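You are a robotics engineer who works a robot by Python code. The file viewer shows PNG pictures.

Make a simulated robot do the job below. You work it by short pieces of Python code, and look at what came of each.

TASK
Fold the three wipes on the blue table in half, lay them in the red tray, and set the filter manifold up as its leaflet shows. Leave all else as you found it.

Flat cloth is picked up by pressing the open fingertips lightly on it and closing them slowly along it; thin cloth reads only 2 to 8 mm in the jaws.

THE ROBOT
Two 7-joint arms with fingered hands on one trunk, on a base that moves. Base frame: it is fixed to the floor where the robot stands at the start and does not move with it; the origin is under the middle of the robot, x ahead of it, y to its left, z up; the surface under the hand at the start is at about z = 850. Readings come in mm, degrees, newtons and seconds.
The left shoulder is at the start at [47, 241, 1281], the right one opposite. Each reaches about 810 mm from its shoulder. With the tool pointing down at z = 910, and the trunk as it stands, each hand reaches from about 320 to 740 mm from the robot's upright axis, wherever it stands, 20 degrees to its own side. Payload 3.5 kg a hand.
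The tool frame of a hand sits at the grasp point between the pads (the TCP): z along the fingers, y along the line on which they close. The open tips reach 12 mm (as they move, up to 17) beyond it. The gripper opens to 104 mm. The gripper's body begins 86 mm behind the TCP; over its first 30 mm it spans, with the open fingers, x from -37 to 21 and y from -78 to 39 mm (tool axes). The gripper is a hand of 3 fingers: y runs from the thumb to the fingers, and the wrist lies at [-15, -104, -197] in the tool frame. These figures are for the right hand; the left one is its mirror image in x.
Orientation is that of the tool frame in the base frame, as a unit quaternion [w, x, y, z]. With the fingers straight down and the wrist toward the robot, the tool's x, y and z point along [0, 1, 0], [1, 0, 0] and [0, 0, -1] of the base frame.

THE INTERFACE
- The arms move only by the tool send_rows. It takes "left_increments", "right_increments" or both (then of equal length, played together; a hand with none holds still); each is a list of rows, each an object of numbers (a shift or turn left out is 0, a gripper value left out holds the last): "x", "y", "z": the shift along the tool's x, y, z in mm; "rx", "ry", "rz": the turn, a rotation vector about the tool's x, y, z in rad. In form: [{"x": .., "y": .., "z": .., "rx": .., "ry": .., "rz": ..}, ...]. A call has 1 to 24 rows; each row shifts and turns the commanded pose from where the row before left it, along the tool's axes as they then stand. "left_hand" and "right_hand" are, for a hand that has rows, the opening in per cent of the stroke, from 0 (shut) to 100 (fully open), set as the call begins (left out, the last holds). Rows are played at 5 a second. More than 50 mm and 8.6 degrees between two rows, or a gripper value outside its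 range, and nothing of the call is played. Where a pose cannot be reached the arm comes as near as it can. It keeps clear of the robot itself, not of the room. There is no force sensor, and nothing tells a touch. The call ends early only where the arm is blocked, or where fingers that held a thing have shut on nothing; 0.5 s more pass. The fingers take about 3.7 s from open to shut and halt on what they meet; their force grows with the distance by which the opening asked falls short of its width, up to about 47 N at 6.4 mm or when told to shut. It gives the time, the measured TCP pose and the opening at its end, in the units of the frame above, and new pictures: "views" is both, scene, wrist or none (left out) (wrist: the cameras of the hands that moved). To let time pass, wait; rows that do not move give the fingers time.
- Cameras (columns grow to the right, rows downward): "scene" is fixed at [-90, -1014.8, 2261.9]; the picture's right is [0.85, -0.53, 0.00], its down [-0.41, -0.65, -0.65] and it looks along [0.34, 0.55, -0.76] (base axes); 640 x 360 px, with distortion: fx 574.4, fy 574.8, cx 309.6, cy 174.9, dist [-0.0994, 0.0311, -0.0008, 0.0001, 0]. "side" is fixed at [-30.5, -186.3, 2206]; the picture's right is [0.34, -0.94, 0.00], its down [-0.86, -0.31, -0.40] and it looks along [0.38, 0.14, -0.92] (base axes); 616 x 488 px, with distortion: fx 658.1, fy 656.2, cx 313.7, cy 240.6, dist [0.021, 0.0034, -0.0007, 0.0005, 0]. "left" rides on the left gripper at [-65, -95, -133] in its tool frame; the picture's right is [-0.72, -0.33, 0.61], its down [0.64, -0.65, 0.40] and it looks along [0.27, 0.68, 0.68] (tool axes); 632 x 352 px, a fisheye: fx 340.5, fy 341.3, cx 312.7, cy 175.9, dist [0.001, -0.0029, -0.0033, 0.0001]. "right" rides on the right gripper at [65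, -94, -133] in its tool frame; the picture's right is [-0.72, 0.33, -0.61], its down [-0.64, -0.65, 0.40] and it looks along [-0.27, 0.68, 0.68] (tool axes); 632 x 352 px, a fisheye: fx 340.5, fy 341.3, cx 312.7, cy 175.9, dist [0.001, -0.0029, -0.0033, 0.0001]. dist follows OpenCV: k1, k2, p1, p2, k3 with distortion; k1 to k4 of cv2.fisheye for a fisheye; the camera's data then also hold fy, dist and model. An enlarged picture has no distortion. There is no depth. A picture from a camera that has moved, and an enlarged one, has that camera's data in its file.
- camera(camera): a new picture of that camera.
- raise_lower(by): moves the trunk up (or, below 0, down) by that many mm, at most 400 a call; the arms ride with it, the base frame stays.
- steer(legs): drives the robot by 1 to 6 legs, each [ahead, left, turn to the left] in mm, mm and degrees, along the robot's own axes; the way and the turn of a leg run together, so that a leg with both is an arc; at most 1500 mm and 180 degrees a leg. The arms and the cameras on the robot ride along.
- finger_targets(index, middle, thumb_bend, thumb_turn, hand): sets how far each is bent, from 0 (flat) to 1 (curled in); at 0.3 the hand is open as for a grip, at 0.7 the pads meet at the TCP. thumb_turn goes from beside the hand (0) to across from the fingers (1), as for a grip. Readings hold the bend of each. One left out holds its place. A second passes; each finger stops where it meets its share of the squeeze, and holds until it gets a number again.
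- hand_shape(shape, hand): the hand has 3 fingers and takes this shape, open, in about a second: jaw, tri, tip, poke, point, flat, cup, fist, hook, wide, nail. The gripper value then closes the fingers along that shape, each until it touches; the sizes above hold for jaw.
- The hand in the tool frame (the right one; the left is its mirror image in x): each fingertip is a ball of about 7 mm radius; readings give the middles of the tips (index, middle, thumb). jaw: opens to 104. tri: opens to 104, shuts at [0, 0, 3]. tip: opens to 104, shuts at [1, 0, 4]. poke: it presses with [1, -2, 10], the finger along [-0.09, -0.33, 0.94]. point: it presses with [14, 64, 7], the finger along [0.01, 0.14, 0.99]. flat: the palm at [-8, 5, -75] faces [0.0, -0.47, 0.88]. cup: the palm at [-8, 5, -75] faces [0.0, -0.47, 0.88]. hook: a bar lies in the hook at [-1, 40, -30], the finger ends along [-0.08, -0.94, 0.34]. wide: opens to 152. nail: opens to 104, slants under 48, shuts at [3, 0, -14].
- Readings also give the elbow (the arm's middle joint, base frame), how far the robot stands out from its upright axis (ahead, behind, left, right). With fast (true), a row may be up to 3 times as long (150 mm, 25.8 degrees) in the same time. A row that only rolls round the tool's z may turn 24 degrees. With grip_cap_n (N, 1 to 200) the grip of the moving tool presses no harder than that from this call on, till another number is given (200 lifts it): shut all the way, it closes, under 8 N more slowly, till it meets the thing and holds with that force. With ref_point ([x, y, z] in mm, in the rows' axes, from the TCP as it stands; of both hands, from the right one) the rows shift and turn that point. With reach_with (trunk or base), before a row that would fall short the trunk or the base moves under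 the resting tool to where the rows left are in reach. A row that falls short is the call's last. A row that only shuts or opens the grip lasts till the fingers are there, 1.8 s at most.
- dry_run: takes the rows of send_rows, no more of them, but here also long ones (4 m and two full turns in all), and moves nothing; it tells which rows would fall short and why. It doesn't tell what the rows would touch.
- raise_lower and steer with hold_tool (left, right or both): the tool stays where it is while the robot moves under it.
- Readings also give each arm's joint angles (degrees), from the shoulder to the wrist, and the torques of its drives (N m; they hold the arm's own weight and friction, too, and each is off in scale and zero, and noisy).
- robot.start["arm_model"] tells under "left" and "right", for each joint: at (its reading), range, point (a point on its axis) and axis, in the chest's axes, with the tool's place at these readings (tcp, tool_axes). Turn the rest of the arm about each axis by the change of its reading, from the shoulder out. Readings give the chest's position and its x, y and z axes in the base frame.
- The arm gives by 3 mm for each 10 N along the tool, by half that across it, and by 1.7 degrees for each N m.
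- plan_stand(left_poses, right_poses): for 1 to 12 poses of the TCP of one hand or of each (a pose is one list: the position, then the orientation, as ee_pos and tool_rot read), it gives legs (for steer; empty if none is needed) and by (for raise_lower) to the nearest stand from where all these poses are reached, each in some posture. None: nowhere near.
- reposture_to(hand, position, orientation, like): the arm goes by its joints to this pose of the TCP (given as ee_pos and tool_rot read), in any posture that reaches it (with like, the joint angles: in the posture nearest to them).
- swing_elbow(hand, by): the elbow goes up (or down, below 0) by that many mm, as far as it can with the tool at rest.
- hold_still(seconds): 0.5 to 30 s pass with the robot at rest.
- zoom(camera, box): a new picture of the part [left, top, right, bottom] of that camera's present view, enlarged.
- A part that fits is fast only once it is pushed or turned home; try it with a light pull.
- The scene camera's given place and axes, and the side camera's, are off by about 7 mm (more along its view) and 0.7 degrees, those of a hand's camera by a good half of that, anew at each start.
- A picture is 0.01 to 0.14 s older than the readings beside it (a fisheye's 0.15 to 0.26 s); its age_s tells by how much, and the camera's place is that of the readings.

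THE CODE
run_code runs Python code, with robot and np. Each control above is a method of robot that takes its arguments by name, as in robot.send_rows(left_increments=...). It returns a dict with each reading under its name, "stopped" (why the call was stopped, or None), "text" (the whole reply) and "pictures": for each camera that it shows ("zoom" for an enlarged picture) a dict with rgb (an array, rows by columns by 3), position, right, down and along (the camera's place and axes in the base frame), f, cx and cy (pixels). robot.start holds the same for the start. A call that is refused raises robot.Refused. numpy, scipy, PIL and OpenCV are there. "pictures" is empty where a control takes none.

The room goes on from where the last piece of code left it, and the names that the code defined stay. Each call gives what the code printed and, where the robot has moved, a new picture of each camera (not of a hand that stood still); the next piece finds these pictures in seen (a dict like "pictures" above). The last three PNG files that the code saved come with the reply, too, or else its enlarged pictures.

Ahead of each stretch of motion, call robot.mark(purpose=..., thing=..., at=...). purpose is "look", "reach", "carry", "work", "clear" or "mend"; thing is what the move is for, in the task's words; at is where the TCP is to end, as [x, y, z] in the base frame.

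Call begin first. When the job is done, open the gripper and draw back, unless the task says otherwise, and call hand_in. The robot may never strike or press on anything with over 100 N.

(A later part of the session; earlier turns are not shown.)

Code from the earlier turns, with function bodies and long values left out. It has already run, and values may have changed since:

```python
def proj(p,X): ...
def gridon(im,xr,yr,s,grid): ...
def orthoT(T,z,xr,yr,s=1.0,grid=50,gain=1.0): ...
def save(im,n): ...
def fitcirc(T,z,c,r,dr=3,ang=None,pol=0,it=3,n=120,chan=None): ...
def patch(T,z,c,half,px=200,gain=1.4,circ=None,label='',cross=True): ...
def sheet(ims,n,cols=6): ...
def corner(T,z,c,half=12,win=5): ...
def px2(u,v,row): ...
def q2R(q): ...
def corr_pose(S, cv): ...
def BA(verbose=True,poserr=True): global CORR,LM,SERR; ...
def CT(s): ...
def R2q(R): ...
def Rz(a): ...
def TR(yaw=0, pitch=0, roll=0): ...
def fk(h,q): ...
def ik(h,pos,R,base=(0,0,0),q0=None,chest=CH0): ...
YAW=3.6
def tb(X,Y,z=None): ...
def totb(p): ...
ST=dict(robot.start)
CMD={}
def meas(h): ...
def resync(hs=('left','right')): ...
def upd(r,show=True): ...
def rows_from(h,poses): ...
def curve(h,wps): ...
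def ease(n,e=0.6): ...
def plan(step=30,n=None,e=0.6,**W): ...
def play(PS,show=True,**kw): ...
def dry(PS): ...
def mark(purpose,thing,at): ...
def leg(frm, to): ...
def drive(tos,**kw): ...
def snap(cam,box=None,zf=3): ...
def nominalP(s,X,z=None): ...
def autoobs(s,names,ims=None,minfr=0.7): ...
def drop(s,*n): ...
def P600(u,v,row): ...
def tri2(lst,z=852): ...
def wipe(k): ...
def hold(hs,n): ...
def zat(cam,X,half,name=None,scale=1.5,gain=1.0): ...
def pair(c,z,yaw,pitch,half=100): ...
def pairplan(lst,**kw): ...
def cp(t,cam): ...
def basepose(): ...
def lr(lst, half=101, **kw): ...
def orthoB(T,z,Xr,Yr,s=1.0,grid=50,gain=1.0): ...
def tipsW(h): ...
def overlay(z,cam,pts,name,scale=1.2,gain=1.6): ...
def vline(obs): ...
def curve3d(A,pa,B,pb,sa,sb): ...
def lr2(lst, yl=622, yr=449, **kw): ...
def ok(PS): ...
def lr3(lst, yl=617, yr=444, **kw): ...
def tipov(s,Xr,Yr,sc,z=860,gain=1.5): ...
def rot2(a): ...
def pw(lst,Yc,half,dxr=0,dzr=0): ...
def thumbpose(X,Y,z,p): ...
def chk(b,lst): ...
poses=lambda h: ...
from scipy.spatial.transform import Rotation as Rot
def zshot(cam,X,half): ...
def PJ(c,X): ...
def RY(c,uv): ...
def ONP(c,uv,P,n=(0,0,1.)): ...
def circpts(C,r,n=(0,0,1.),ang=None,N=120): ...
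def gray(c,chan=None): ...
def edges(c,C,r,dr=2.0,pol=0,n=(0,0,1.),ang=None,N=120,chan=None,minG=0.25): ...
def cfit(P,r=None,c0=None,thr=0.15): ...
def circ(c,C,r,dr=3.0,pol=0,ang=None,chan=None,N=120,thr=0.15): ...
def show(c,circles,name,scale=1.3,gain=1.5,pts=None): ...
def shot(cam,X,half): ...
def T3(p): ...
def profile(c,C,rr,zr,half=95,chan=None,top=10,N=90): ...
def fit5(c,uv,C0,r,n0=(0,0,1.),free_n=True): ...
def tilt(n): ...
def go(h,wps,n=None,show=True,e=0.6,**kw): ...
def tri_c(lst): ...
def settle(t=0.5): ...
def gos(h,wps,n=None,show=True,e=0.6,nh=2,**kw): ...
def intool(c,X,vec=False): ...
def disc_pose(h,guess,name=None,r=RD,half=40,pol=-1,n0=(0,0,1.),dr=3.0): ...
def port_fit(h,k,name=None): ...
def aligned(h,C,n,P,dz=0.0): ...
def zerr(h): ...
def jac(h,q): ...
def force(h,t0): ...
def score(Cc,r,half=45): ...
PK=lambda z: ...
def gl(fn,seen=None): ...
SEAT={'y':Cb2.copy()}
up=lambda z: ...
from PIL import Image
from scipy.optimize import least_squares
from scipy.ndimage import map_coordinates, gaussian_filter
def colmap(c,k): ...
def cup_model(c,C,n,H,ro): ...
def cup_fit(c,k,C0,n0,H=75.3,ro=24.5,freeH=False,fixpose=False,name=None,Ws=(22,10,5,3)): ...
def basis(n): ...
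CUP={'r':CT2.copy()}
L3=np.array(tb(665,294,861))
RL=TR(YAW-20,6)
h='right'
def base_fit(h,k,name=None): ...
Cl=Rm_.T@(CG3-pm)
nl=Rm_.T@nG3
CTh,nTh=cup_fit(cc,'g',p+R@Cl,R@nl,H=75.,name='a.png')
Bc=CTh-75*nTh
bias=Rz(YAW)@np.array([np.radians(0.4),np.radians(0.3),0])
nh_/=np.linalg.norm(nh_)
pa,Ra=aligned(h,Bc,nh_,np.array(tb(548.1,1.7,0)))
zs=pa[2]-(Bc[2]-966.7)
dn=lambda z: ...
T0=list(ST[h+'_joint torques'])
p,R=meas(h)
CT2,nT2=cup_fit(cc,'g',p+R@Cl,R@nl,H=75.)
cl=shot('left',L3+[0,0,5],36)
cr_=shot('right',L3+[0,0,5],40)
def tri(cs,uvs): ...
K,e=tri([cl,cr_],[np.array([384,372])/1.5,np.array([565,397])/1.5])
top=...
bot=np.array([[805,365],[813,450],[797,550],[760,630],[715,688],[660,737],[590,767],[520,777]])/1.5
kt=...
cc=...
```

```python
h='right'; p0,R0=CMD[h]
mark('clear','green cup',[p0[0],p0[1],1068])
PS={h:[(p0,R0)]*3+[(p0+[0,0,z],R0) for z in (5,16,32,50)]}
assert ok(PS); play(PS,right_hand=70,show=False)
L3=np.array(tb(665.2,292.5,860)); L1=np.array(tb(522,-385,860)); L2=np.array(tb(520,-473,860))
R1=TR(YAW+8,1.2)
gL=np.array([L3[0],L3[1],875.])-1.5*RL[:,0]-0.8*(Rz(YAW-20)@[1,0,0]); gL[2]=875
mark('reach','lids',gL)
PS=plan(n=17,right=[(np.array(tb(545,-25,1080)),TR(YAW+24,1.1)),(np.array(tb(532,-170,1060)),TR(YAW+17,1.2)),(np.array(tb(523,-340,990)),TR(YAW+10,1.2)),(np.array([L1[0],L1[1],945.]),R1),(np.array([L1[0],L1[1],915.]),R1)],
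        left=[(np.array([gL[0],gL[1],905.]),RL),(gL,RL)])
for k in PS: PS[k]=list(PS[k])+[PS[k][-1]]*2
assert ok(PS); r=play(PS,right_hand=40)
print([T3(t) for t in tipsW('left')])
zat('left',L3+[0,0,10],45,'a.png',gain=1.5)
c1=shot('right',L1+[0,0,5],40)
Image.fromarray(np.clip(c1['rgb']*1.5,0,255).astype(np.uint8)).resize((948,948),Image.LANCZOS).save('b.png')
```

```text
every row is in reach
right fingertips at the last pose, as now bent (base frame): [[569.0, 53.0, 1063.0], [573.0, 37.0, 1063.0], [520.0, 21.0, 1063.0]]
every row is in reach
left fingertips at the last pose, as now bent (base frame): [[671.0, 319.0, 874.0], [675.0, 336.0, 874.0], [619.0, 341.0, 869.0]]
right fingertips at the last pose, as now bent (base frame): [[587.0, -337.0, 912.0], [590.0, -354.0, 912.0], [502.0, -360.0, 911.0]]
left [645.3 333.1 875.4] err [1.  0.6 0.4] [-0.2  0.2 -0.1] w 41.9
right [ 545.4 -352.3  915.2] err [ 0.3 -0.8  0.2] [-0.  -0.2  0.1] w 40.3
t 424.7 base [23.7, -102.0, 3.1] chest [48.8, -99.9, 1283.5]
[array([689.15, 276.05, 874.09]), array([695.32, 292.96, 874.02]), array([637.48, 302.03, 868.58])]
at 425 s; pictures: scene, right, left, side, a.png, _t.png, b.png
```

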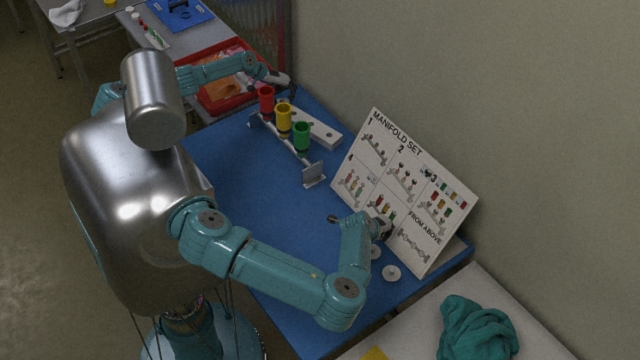

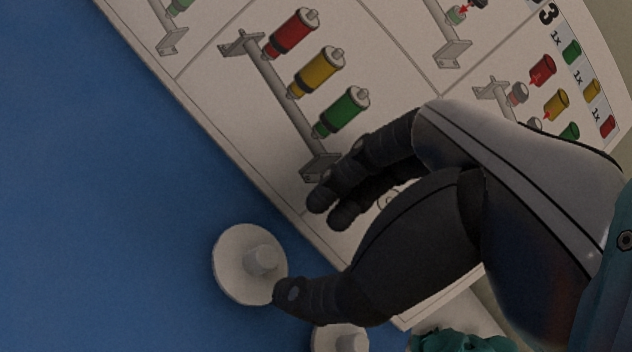

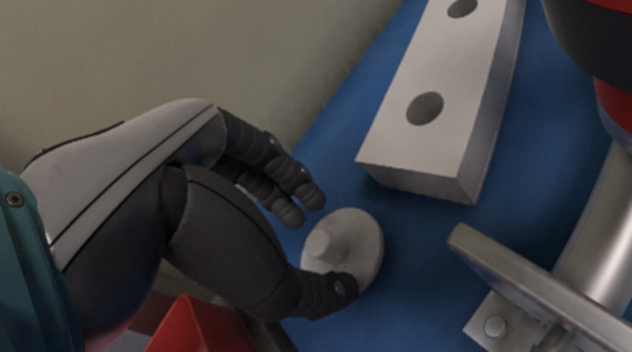

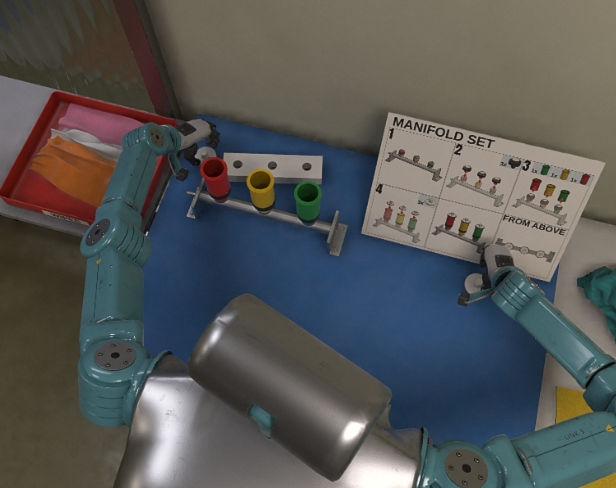

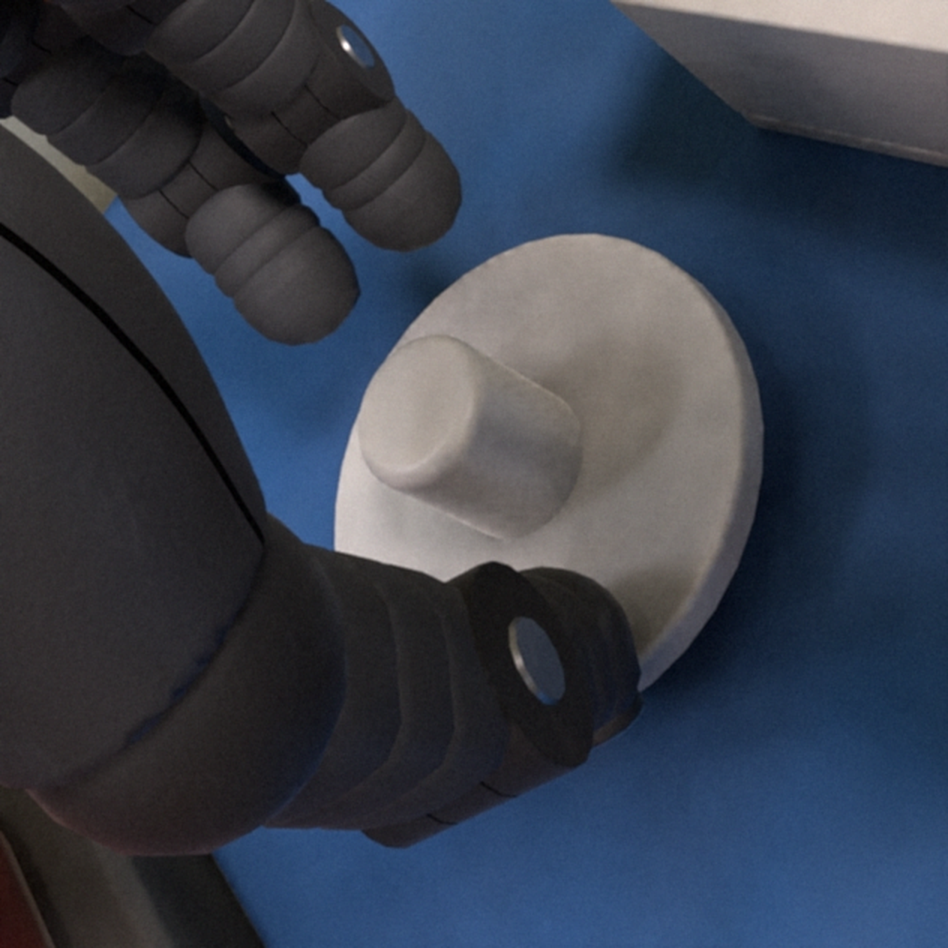

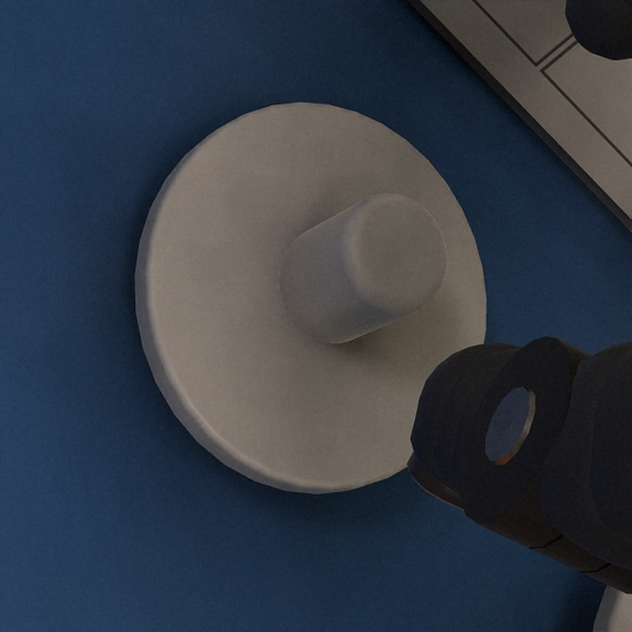

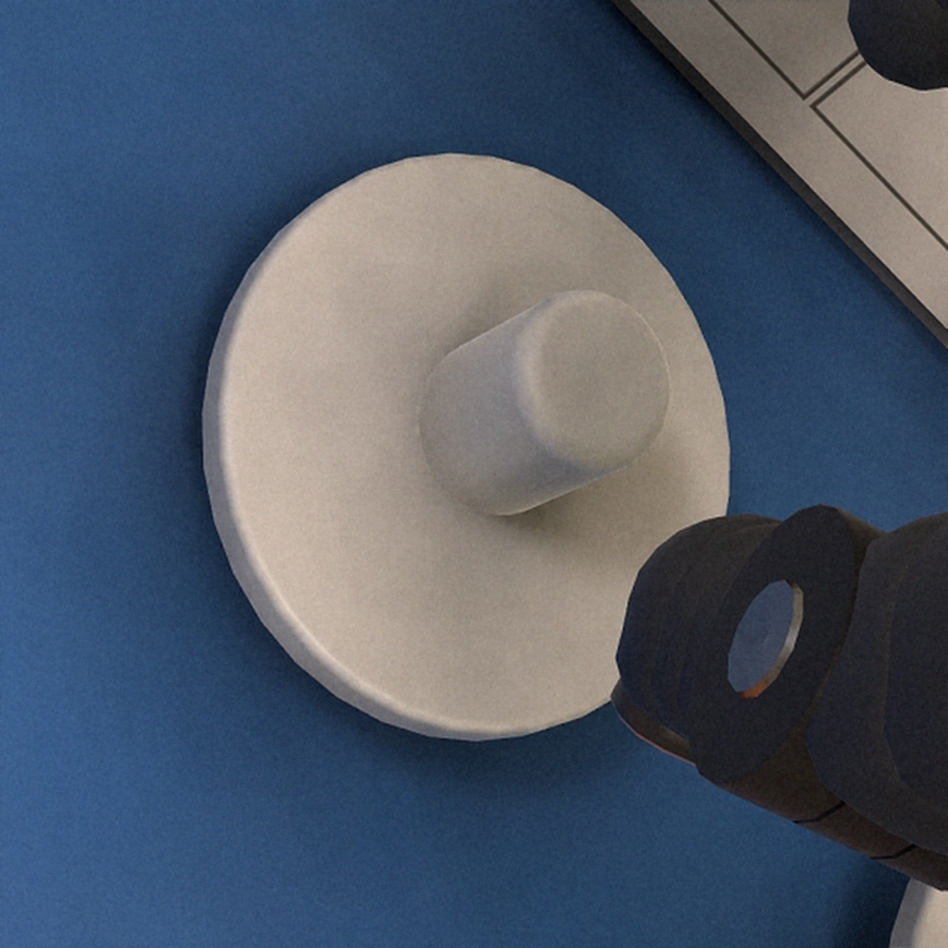

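```python
def lid_model(c,C,n,r,t):
    a,b,_=basis(n); v=c['position']-C; ph=np.arctan2(v@b,v@a); out=[]
    for th in np.linspace(-np.pi,np.pi,120,endpoint=False):
        u=np.cos(ph+th)*a+np.sin(ph+th)*b; out.append((C+r*u-(t*n if abs(th)<np.arccos(r/np.hypot(v@a,v@b)) else 0*n),np.cross(n,u)))
    P=np.array([o[0] for o in out]); T=np.array([o[1] for o in out]); uv=proj(c,P); tt=proj(c,P+0.2*T)-uv; tt/=np.linalg.norm(tt,axis=1)[:,None]; N=np.c_[-tt[:,1],tt[:,0]]
    N*=np.sign(((uv-proj(c,C))*N).sum(1))[:,None]; return uv,N
def lid_fit(c,C0,n0=(0,0,1.),r=26.5,t=4.3,free=(0,1,2,3,4),name=None,Ws=(22,10,5,3)):
    M=np.log(gaussian_filter(c['rgb'].astype(float)[...,:].min(2),0.8)+8); free=list(free)
    x=np.r_[C0,np.array(n0[:2])/n0[2],r,t]
    def un(x): n=np.r_[x[3:5],1.]; return x[:3],n/np.linalg.norm(n),x[5],x[6]
    for W in Ws:
        uv,N=lid_model(c,*un(x)); s=np.arange(-W,W+.01,0.5); Q=uv[:,None,:]+N[:,None,:]*s[None,:,None]
        sm=lambda o:map_coordinates(M,[Q[...,1]+N[:,1:2]*o,Q[...,0]+N[:,0:1]*o],order=1,mode='nearest')
        G=sm(-1.5)-sm(1.5); j=G.argmax(1); gm=G.max(1)
        w=np.clip(G-0.6*gm[:,None],0,None)*(np.abs(s[None,:]-s[j][:,None])<3); so=(w*s).sum(1)/(w.sum(1)+1e-9)
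        E=uv+N*so[:,None]; good=(gm>0.22)&(np.abs(s[j])<W)&(E.min(1)>3)&(E.max(1)<c['rgb'].shape[0]-3)
        def res(y):
            z=x.copy(); z[free]=y; u,Nn=lid_model(c,*un(z)); return ((E-u)*Nn).sum(1)[good]
        so_=least_squares(res,x[free],loss='cauchy',f_scale=max(0.6,W/6),x_scale=np.array([1,1,1,.02,.02,1,1])[free]); x[free]=so_.x
    rr=so_.fun; inl=np.abs(rr)<1.5; C_,n_,r_,t_=un(x)
    print(' lid top',T3(C_),'tilt',tilt(n_),'r,t',round(r_,2),round(t_,2),'rms px',round(float(np.sqrt(np.mean(rr[inl]**2))),2),'inl',int(inl.sum()),'| in tool',np.round(intool(c,C_),2),np.round(np.degrees(intool(c,n_,True)[:2]),2))
    if name:
        import cv2
        im=cv2.resize(np.clip(c['rgb']*1.5,0,255).astype(np.uint8),None,fx=1.3,fy=1.3); u,_=lid_model(c,*un(x))
        u=np.vstack([u,proj(c,circpts(C_+17.3*n_,8.0,n_,None,24))])
        for q in u: cv2.circle(im,tuple(np.round((q+.5)*1.3-.5).astype(int).tolist()),1,(255,0,255),-1)
        Image.fromarray(im).save(name)
    return C_,n_
cl2=shot('left',L3+[0,0,5],40)
for c_ in (cl,cl2):
    lid_fit(c_,L3,free=(0,1,5,6)); 
lid_fit(cl2,L3,name='a.png')
lid_fit(c1,L1,free=(0,1,5,6),Ws=(40,22,10,5,3)); L1m,_=lid_fit(c1,L1,free=(0,1,2),name='b.png',Ws=(40,22,10,5,3)); lid_fit(c1,L1m)
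```

```text
lid top [664.86 292.56 860.  ] tilt [0. 0.] r,t 26.74 3.44 rms px 0.26 inl 107 | in tool [-1.8  -7.02 65.03] [-0.22  5.84]
 lid top [666.07 292.85 860.  ] tilt [0. 0.] r,t 26.96 4.45 rms px 0.5 inl 83 | in tool [ 1.31 -0.83 15.39] [-0.22  5.84]
 lid top [664.38 292.44 861.77] tilt [-0.47  0.29] r,t 26.5 4.3 rms px 0.34 inl 82 | in tool [ 0.34 -2.09 13.49] [-0.11  5.29]
 lid top [ 524.3  -383.27  860.  ] tilt [0. 0.] r,t 26.77 3.46 rms px 0.27 inl 104 | in tool [ 2.32  1.11 55.24] [-0.06  1.38]
 lid top [ 523.98 -383.09  860.88] tilt [0. 0.] r,t 26.5 4.3 rms px 0.57 inl 99 | in tool [ 2.54  0.84 54.35] [-0.06  1.38]
 lid top [ 523.46 -382.88  861.93] tilt [ 0.98 -0.06] r,t 26.5 4.3 rms px 0.29 inl 103 | in tool [ 2.82  0.38 53.29] [-0.26  2.34]
at 425 s; pictures: _t.png, a.png, b.png
```

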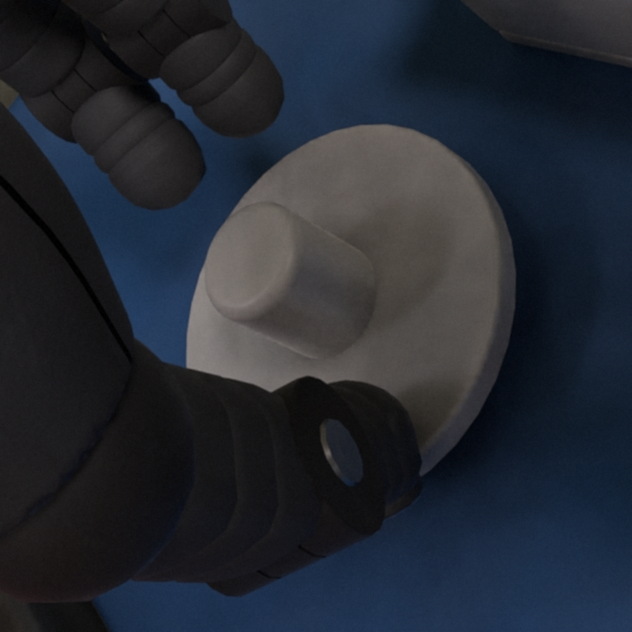

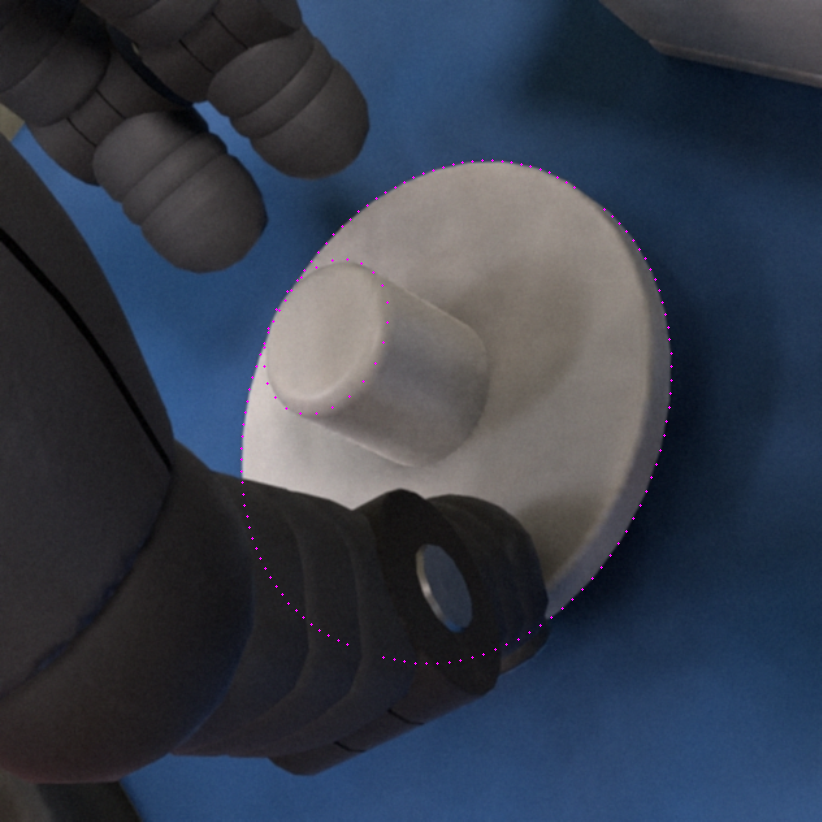

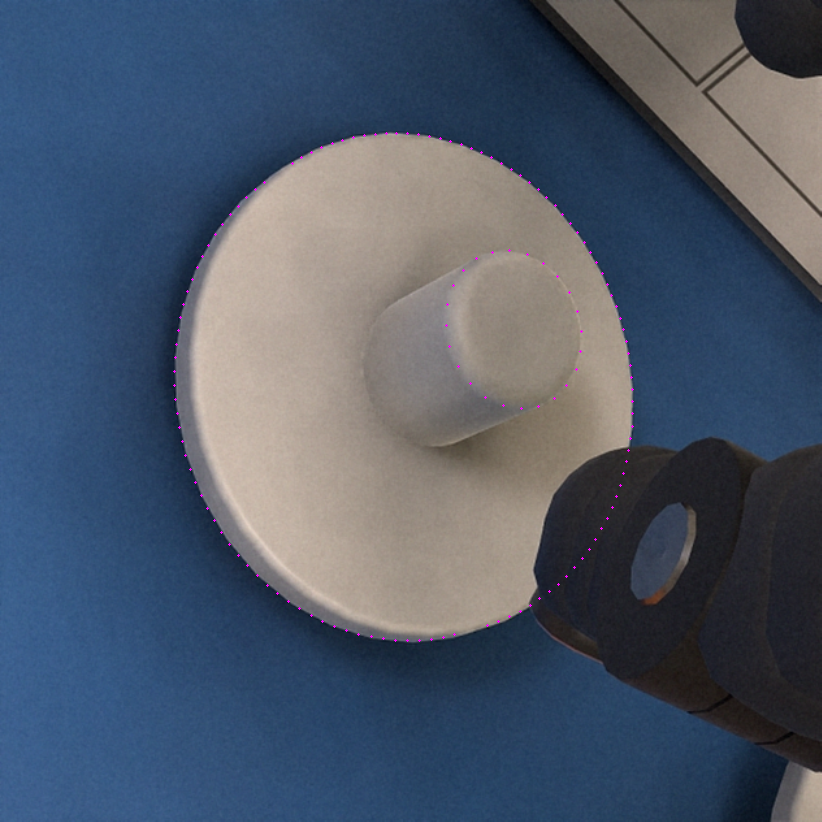

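```python
L1=np.array(tb(523.4,-382.9,862))
g1=np.array([L1[0],L1[1],876.5])+1.3*R1[:,0]+0.5*(Rz(YAW+8)@[1,0,0]); g1[2]=876.5
mark('reach','lids',g1)
pl,Rl=CMD['left']
PS=plan(n=6,right=[(np.array([g1[0],g1[1],898.]),R1),(g1,R1)]); PS['right']=list(PS['right'])+[PS['right'][-1]]*2
PS['left']=[(pl+[0,0,1.0],Rl)]*8
assert ok(PS); r=play(PS,left_hand=0,grip_cap_n=12)
print([T3(t) for t in tipsW('left')],ST['left_fingertips'])
cl3=shot('left',L3+[0,0,5],40); LL,nLL=lid_fit(cl3,np.array(tb(664.3,292.4,862)),t=3.6,name='a.png')
c1b=shot('right',L1+[0,0,5],40); lid_fit(c1b,L1,t=3.6,free=(0,1,2),name='b.png')
```

```text
every row is in reach
left fingertips at the last pose, as now bent (base frame): [[671.0, 319.0, 875.0], [675.0, 336.0, 875.0], [618.0, 341.0, 870.0]]
right fingertips at the last pose, as now bent (base frame): [[573.0, -336.0, 873.0], [577.0, -353.0, 873.0], [518.0, -354.0, 873.0]]
left [645.3 333.  876.3] err [1.  0.5 0.3] [-0.3  0.1 -0.1] w 9.2
right [ 547.2 -348.4  876.9] err [ 0.6 -0.5  0.4] [-0.  -0.2  0.1] w 40.3
t 426.8 base [23.7, -102.0, 3.1] chest [48.9, -99.9, 1283.5]
[array([669.87, 283.2 , 873.9 ]), array([672.03, 301.25, 873.18]), array([647.37, 298.53, 871.43])] [[-6.4, 7.3, 3.2], [11.3, 3.1, 3.4], [0.3, -19.2, 2.9]]
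 lid top [663.86 292.64 861.33] tilt [-3.12  3.6 ] r,t 26.5 3.6 rms px 0.62 inl 67 | in tool [ 0.47 -2.83 14.75] [2.03 1.76]
 lid top [ 523.81 -382.44  861.94] tilt [0. 0.] r,t 26.5 3.6 rms px 0.31 inl 89 | in tool [-0.29 -0.84 14.94] [-0.06  1.38]
at 427 s; pictures: scene, right, left, side, a.png, _t.png, b.png
```

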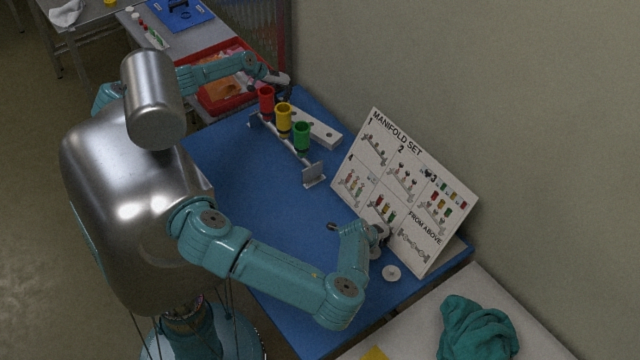

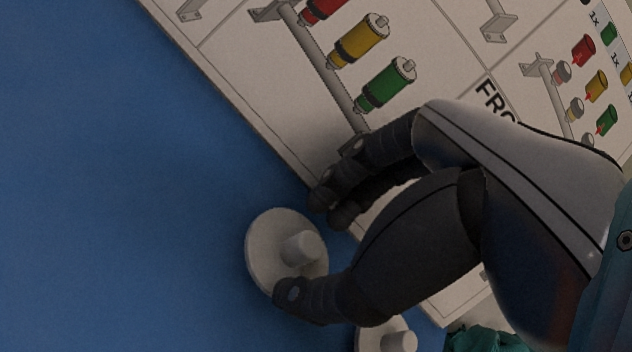

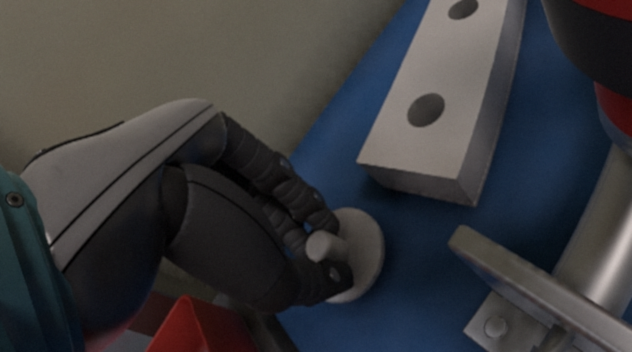

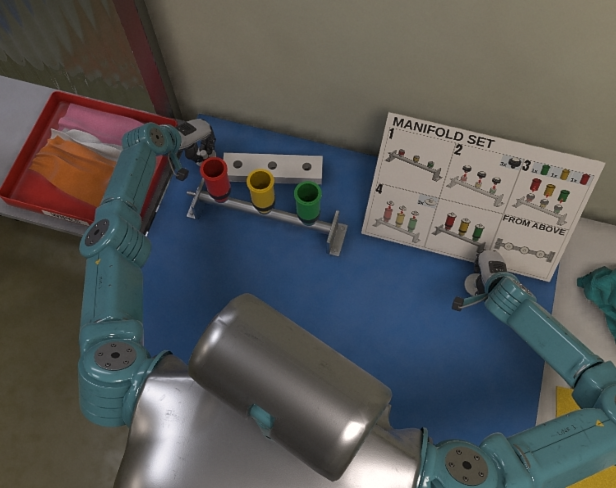

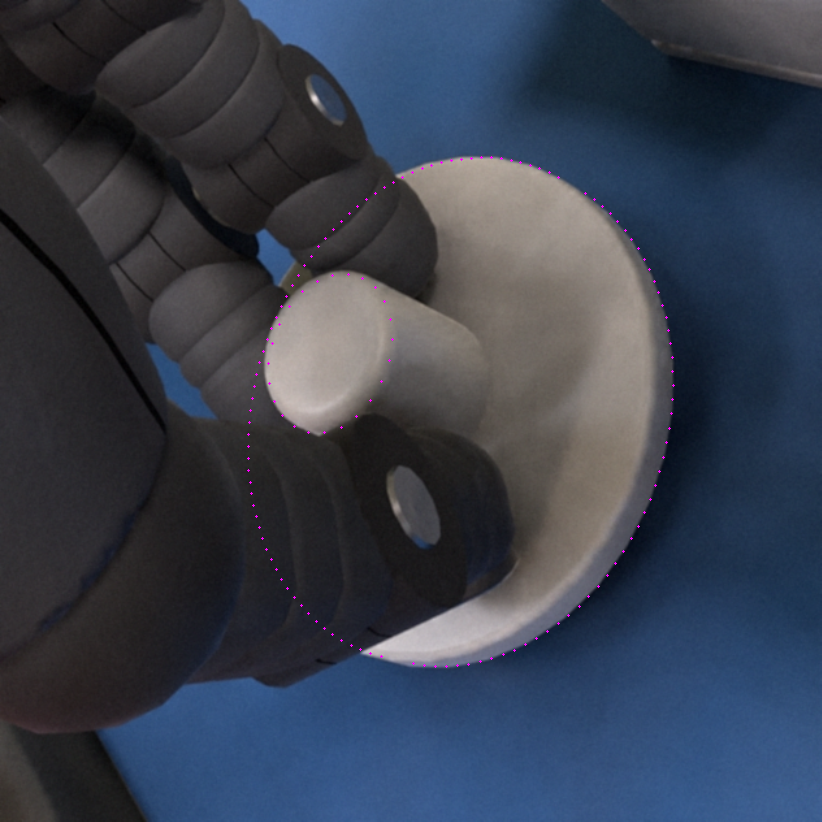

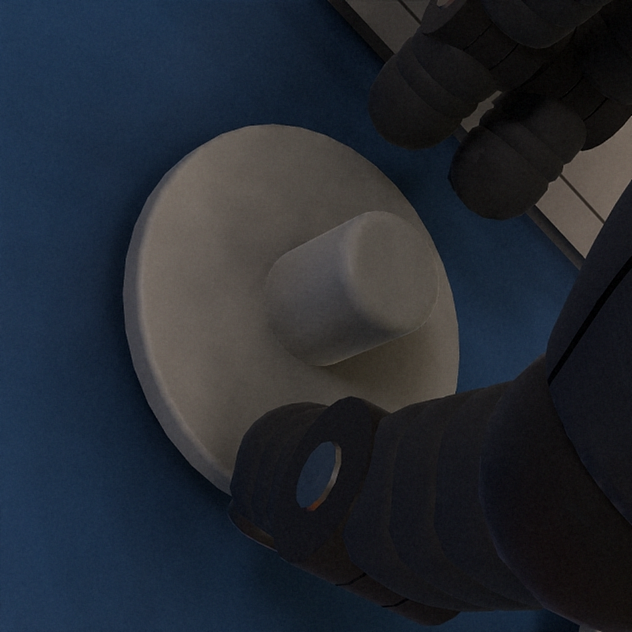

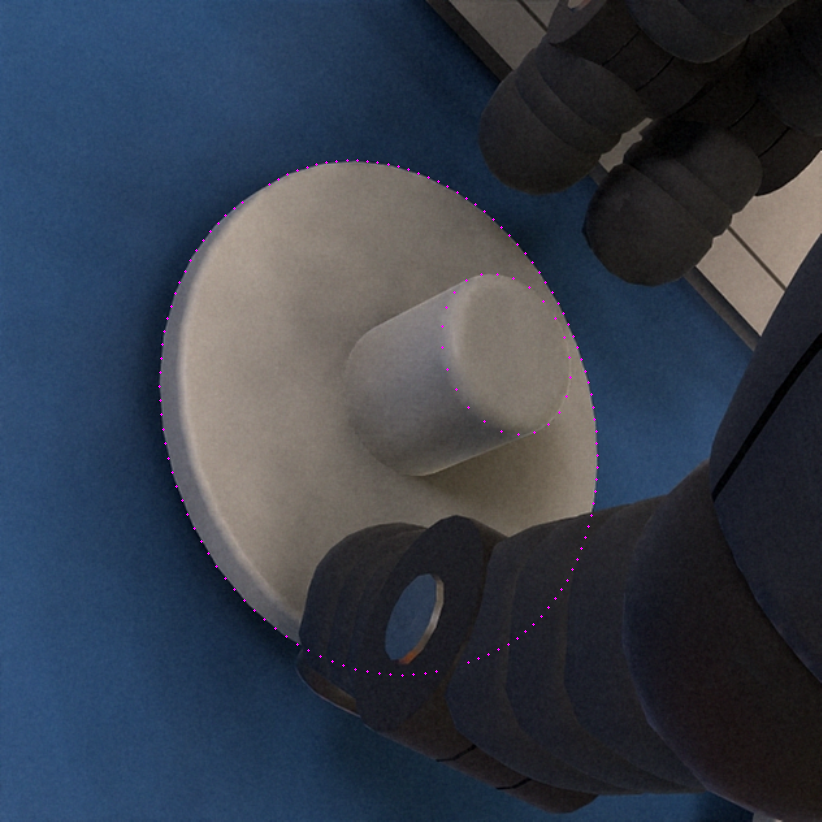

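```python
h='left'; p0,R0=CMD[h]; pm,Rm_=meas(h)
Cl=Rm_.T@(LL-pm); nl=Rm_.T@nLL
def upright(Rt,nl):
    n=Rt@nl; ax=np.cross(n,[0,0,1.]); s=np.linalg.norm(ax); return Rot.from_rotvec(ax/s*np.arcsin(s)).as_matrix()@Rt
Rt=upright(TR(YAW-5,2),nl)
top=np.array(tb(548.3,203.6,1041+4+20)); pt_=top-Rt@Cl
mark('carry','lid',[pt_[0],pt_[1],1060])
wps=[(p0+[0,0,25],R0),(np.array(tb(660,291,960)),R0),(np.array(tb(640,283,1050)),TR(YAW-16,5)),(np.array(tb(595,245,1095)),TR(YAW-10,3)),(np.array(tb(556,210,1094)),Rt),(pt_,Rt)]
PS=plan(n=17,left=wps); PS['left']=list(PS['left'])+[PS['left'][-1]]*2
PS['right']=[CMD['right']]*len(PS['left'])
assert ok(PS); r=play(PS,right_hand=0,grip_cap_n=12)
p,R=meas(h); cc=shot(h,p+R@Cl-[0,0,8],45); LH,nLH=lid_fit(cc,p+R@Cl,R@nl,t=3.6,name='a.png')
c1b=shot('right',L1+[0,0,5],40); LR,nLR=lid_fit(c1b,L1,t=3.6,name='b.png')
print(ST['left_joint angles'])
```

```text
every row is in reach
left fingertips at the last pose, as now bent (base frame): [[544.0, 232.0, 1077.0], [541.0, 249.0, 1077.0], [520.0, 238.0, 1076.0]]
right fingertips at the last pose, as now bent (base frame): [[573.0, -336.0, 873.0], [577.0, -353.0, 873.0], [518.0, -354.0, 873.0]]
left [ 537.1  237.8 1080. ] err [0.3 1.2 0.2] [-0.1 -0.1 -0. ] w 5.6
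right [ 547.1 -348.2  877.2] err [ 0.5 -0.3  0.7] [-0.  -0.2  0.1] w 4.6
t 431.1 base [23.7, -102.0, 3.1] chest [49.0, -99.8, 1283.0]
 lid top [ 549.25  204.63 1062.58] tilt [-1.29 -3.36] r,t 26.5 3.6 rms px 0.23 inl 78 | in tool [ 0.3  -2.36 17.37] [-1.58  0.85]
 lid top [ 523.14 -382.7   862.83] tilt [2.63 1.12] r,t 26.5 3.6 rms px 0.29 inl 83 | in tool [-0.67 -1.47 14.34] [0.68 4.14]
[67.8, 60.9, -57.7, 108.3, 55.3, -72.3, 38.9]
at 431 s; pictures: scene, right, left, side, a.png, _t.png, b.png
```

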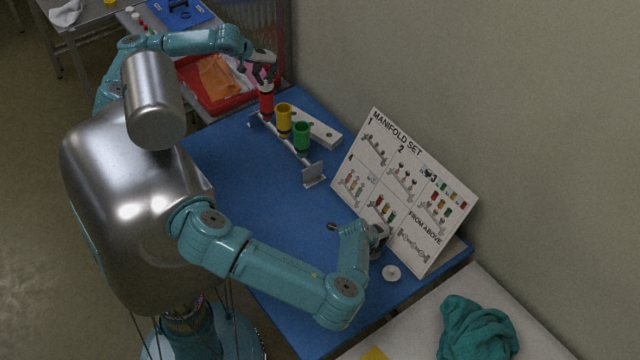

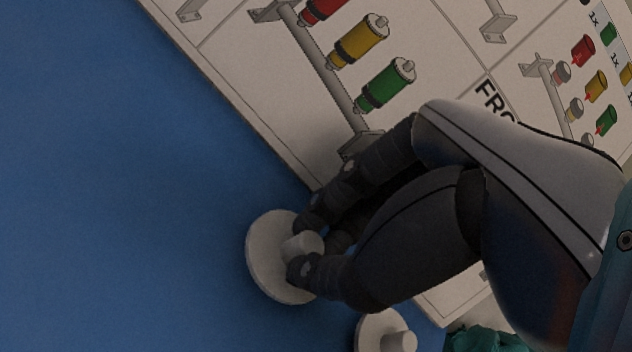

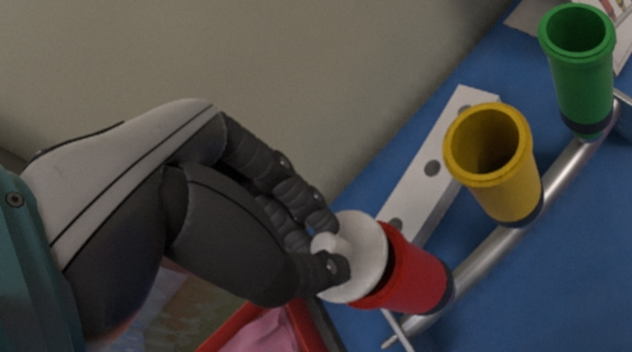

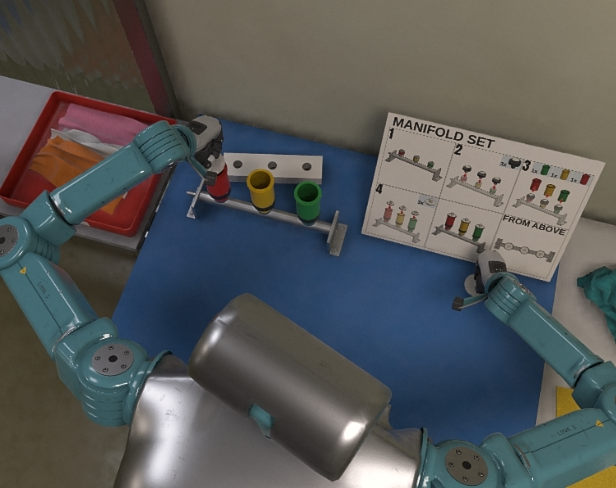

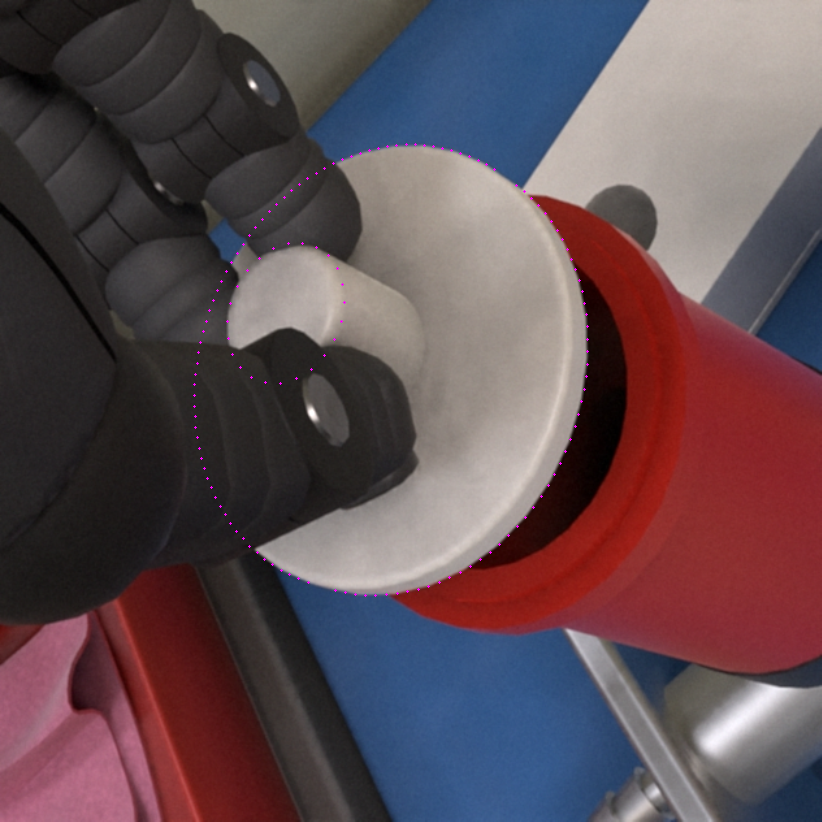

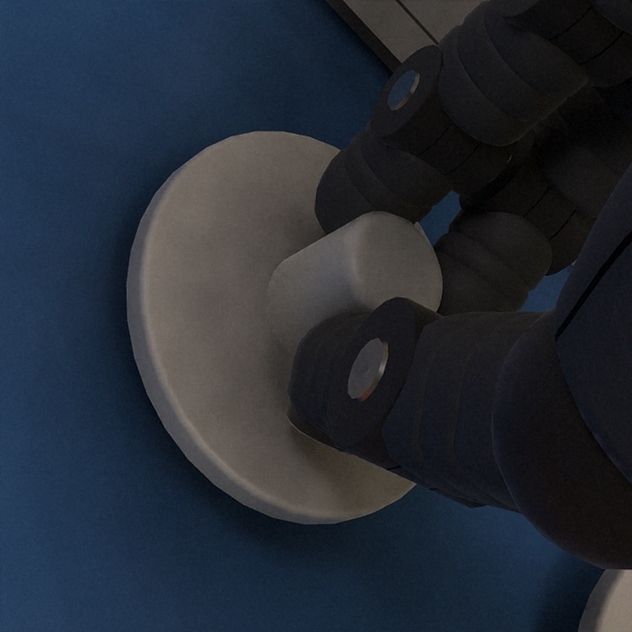

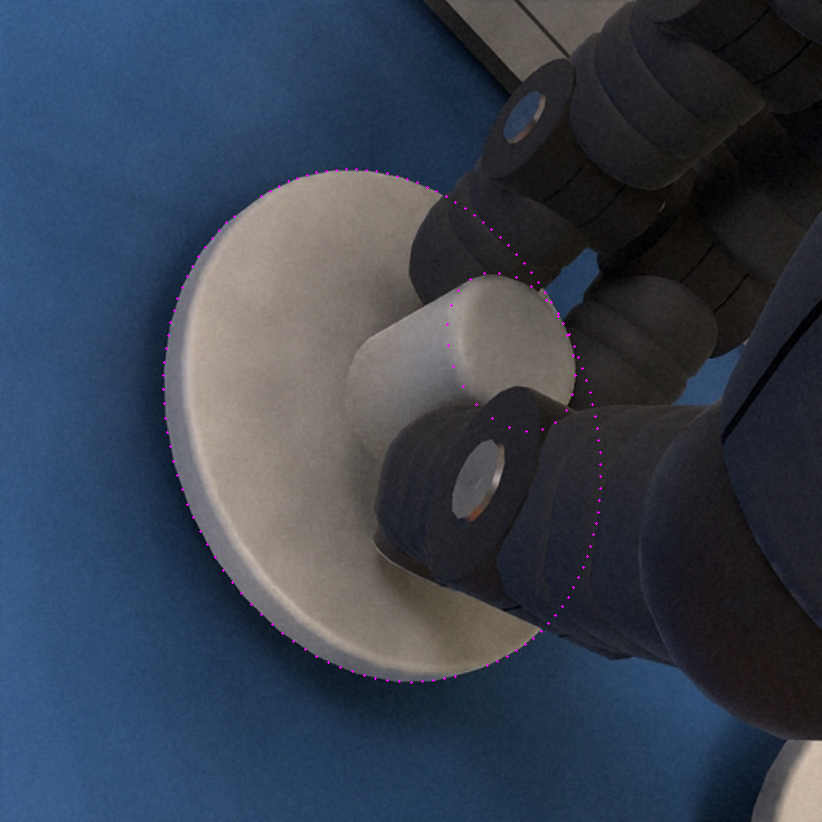

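```python
c_=shot(h,CUP['r']-[0,0,30],60); CRm,_=cup_fit(c_,'r',np.array(tb(548.5,203.8,1041)),np.array([0,0,1.]),H=75.,name='b.png',Ws=(10,5,3))
f=circ(cc,tb(548.5,203.8,1041),21.0,dr=2.0,pol=1); print(T3(f['C']),f['r'],f['frac'])
```

```text
cup top [ 548.3   203.62 1041.33] bottom [547.73 203.37 966.33] tilt [0.43 0.19] H,ro 75.0 24.5 rms px 0.48 inl sides/bottom/bore [19, 19, 50, 27]
   in tool [-1.49 -3.91 38.54] [2.12 2.25]
[ 548.43  203.62 1041.  ] 20.902725891973486 0.43333333333333335
at 431 s; pictures: _t.png, b.png
```

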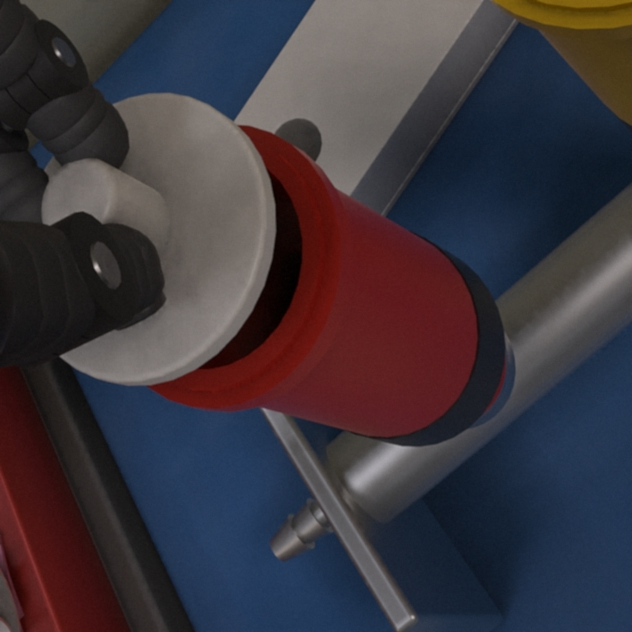

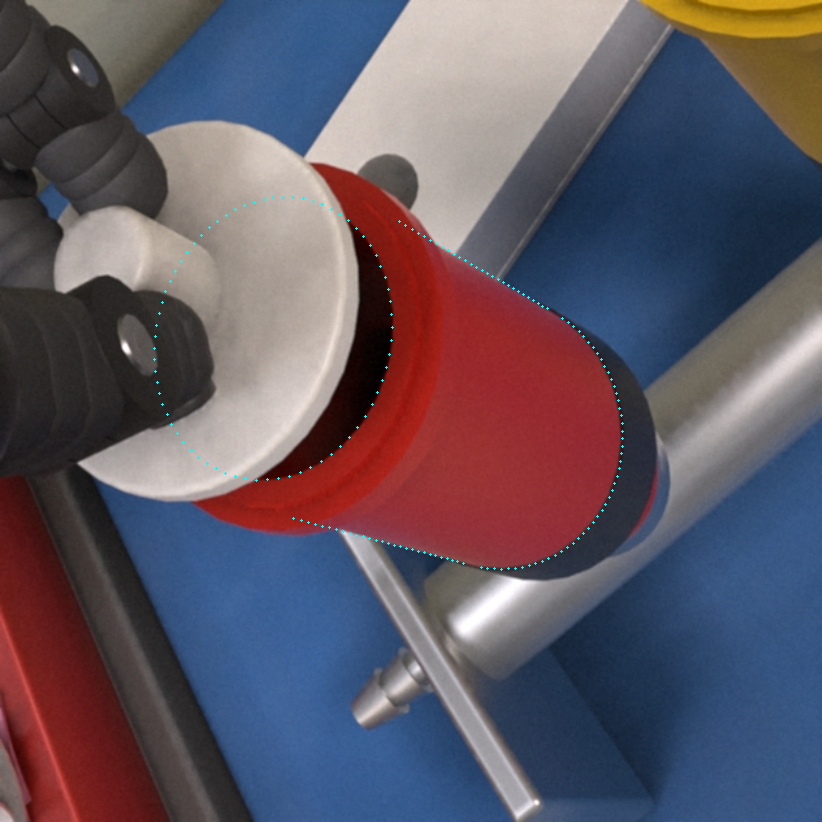

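```python
pa,Ra=aligned(h,LH,nLH,np.array(tb(548.4,203.6,0)))
zs=pa[2]-(LH[2]-1045.2)
mark('carry','lid',[pa[0],pa[1],zs])
dn=lambda z:(np.array([pa[0],pa[1],z]),Ra)
T0=list(ST[h+'_joint torques']); pm,Rm_=meas(h); Cl=Rm_.T@(LH-pm); nl=Rm_.T@nLH
gos(h,[dn(zs+12),dn(zs+6),dn(zs-2.0)],n=10,nh=2)
print('F',force(h,T0),'zs',zs)
p,R=meas(h); cc=shot(h,p+R@Cl-[0,0,8],45); LH2,nLH2=lid_fit(cc,p+R@Cl,R@nl,t=3.6,name='a.png')
zat('scene',tb(548,204,1030),60,'b.png',gain=1.6)
```

```text
every row is in reach
left fingertips at the last pose, as now bent (base frame): [[544.0, 231.0, 1057.0], [539.0, 249.0, 1057.0], [520.0, 238.0, 1057.0]]
left [ 537.1  237.7 1061.7] err [0.8 1.2 1.2] [-0.  -0.2 -0.1] w 5.0
right [ 547.3 -348.6  877.3] err [ 0.7 -0.7  0.8] [-0.  -0.2  0.1] w 4.3
t 434.0 base [23.7, -102.0, 3.1] chest [48.8, -100.1, 1283.1]
F 2.4 zs 1062.4905995693678
 lid top [ 549.29  203.7  1044.56] tilt [ 0.14 -0.29] r,t 26.5 3.6 rms px 0.38 inl 78 | in tool [ 0.48 -1.98 17.1 ] [-1.72  1.16]
at 434 s; pictures: scene, left, side, _t.png, a.png, b.png
```

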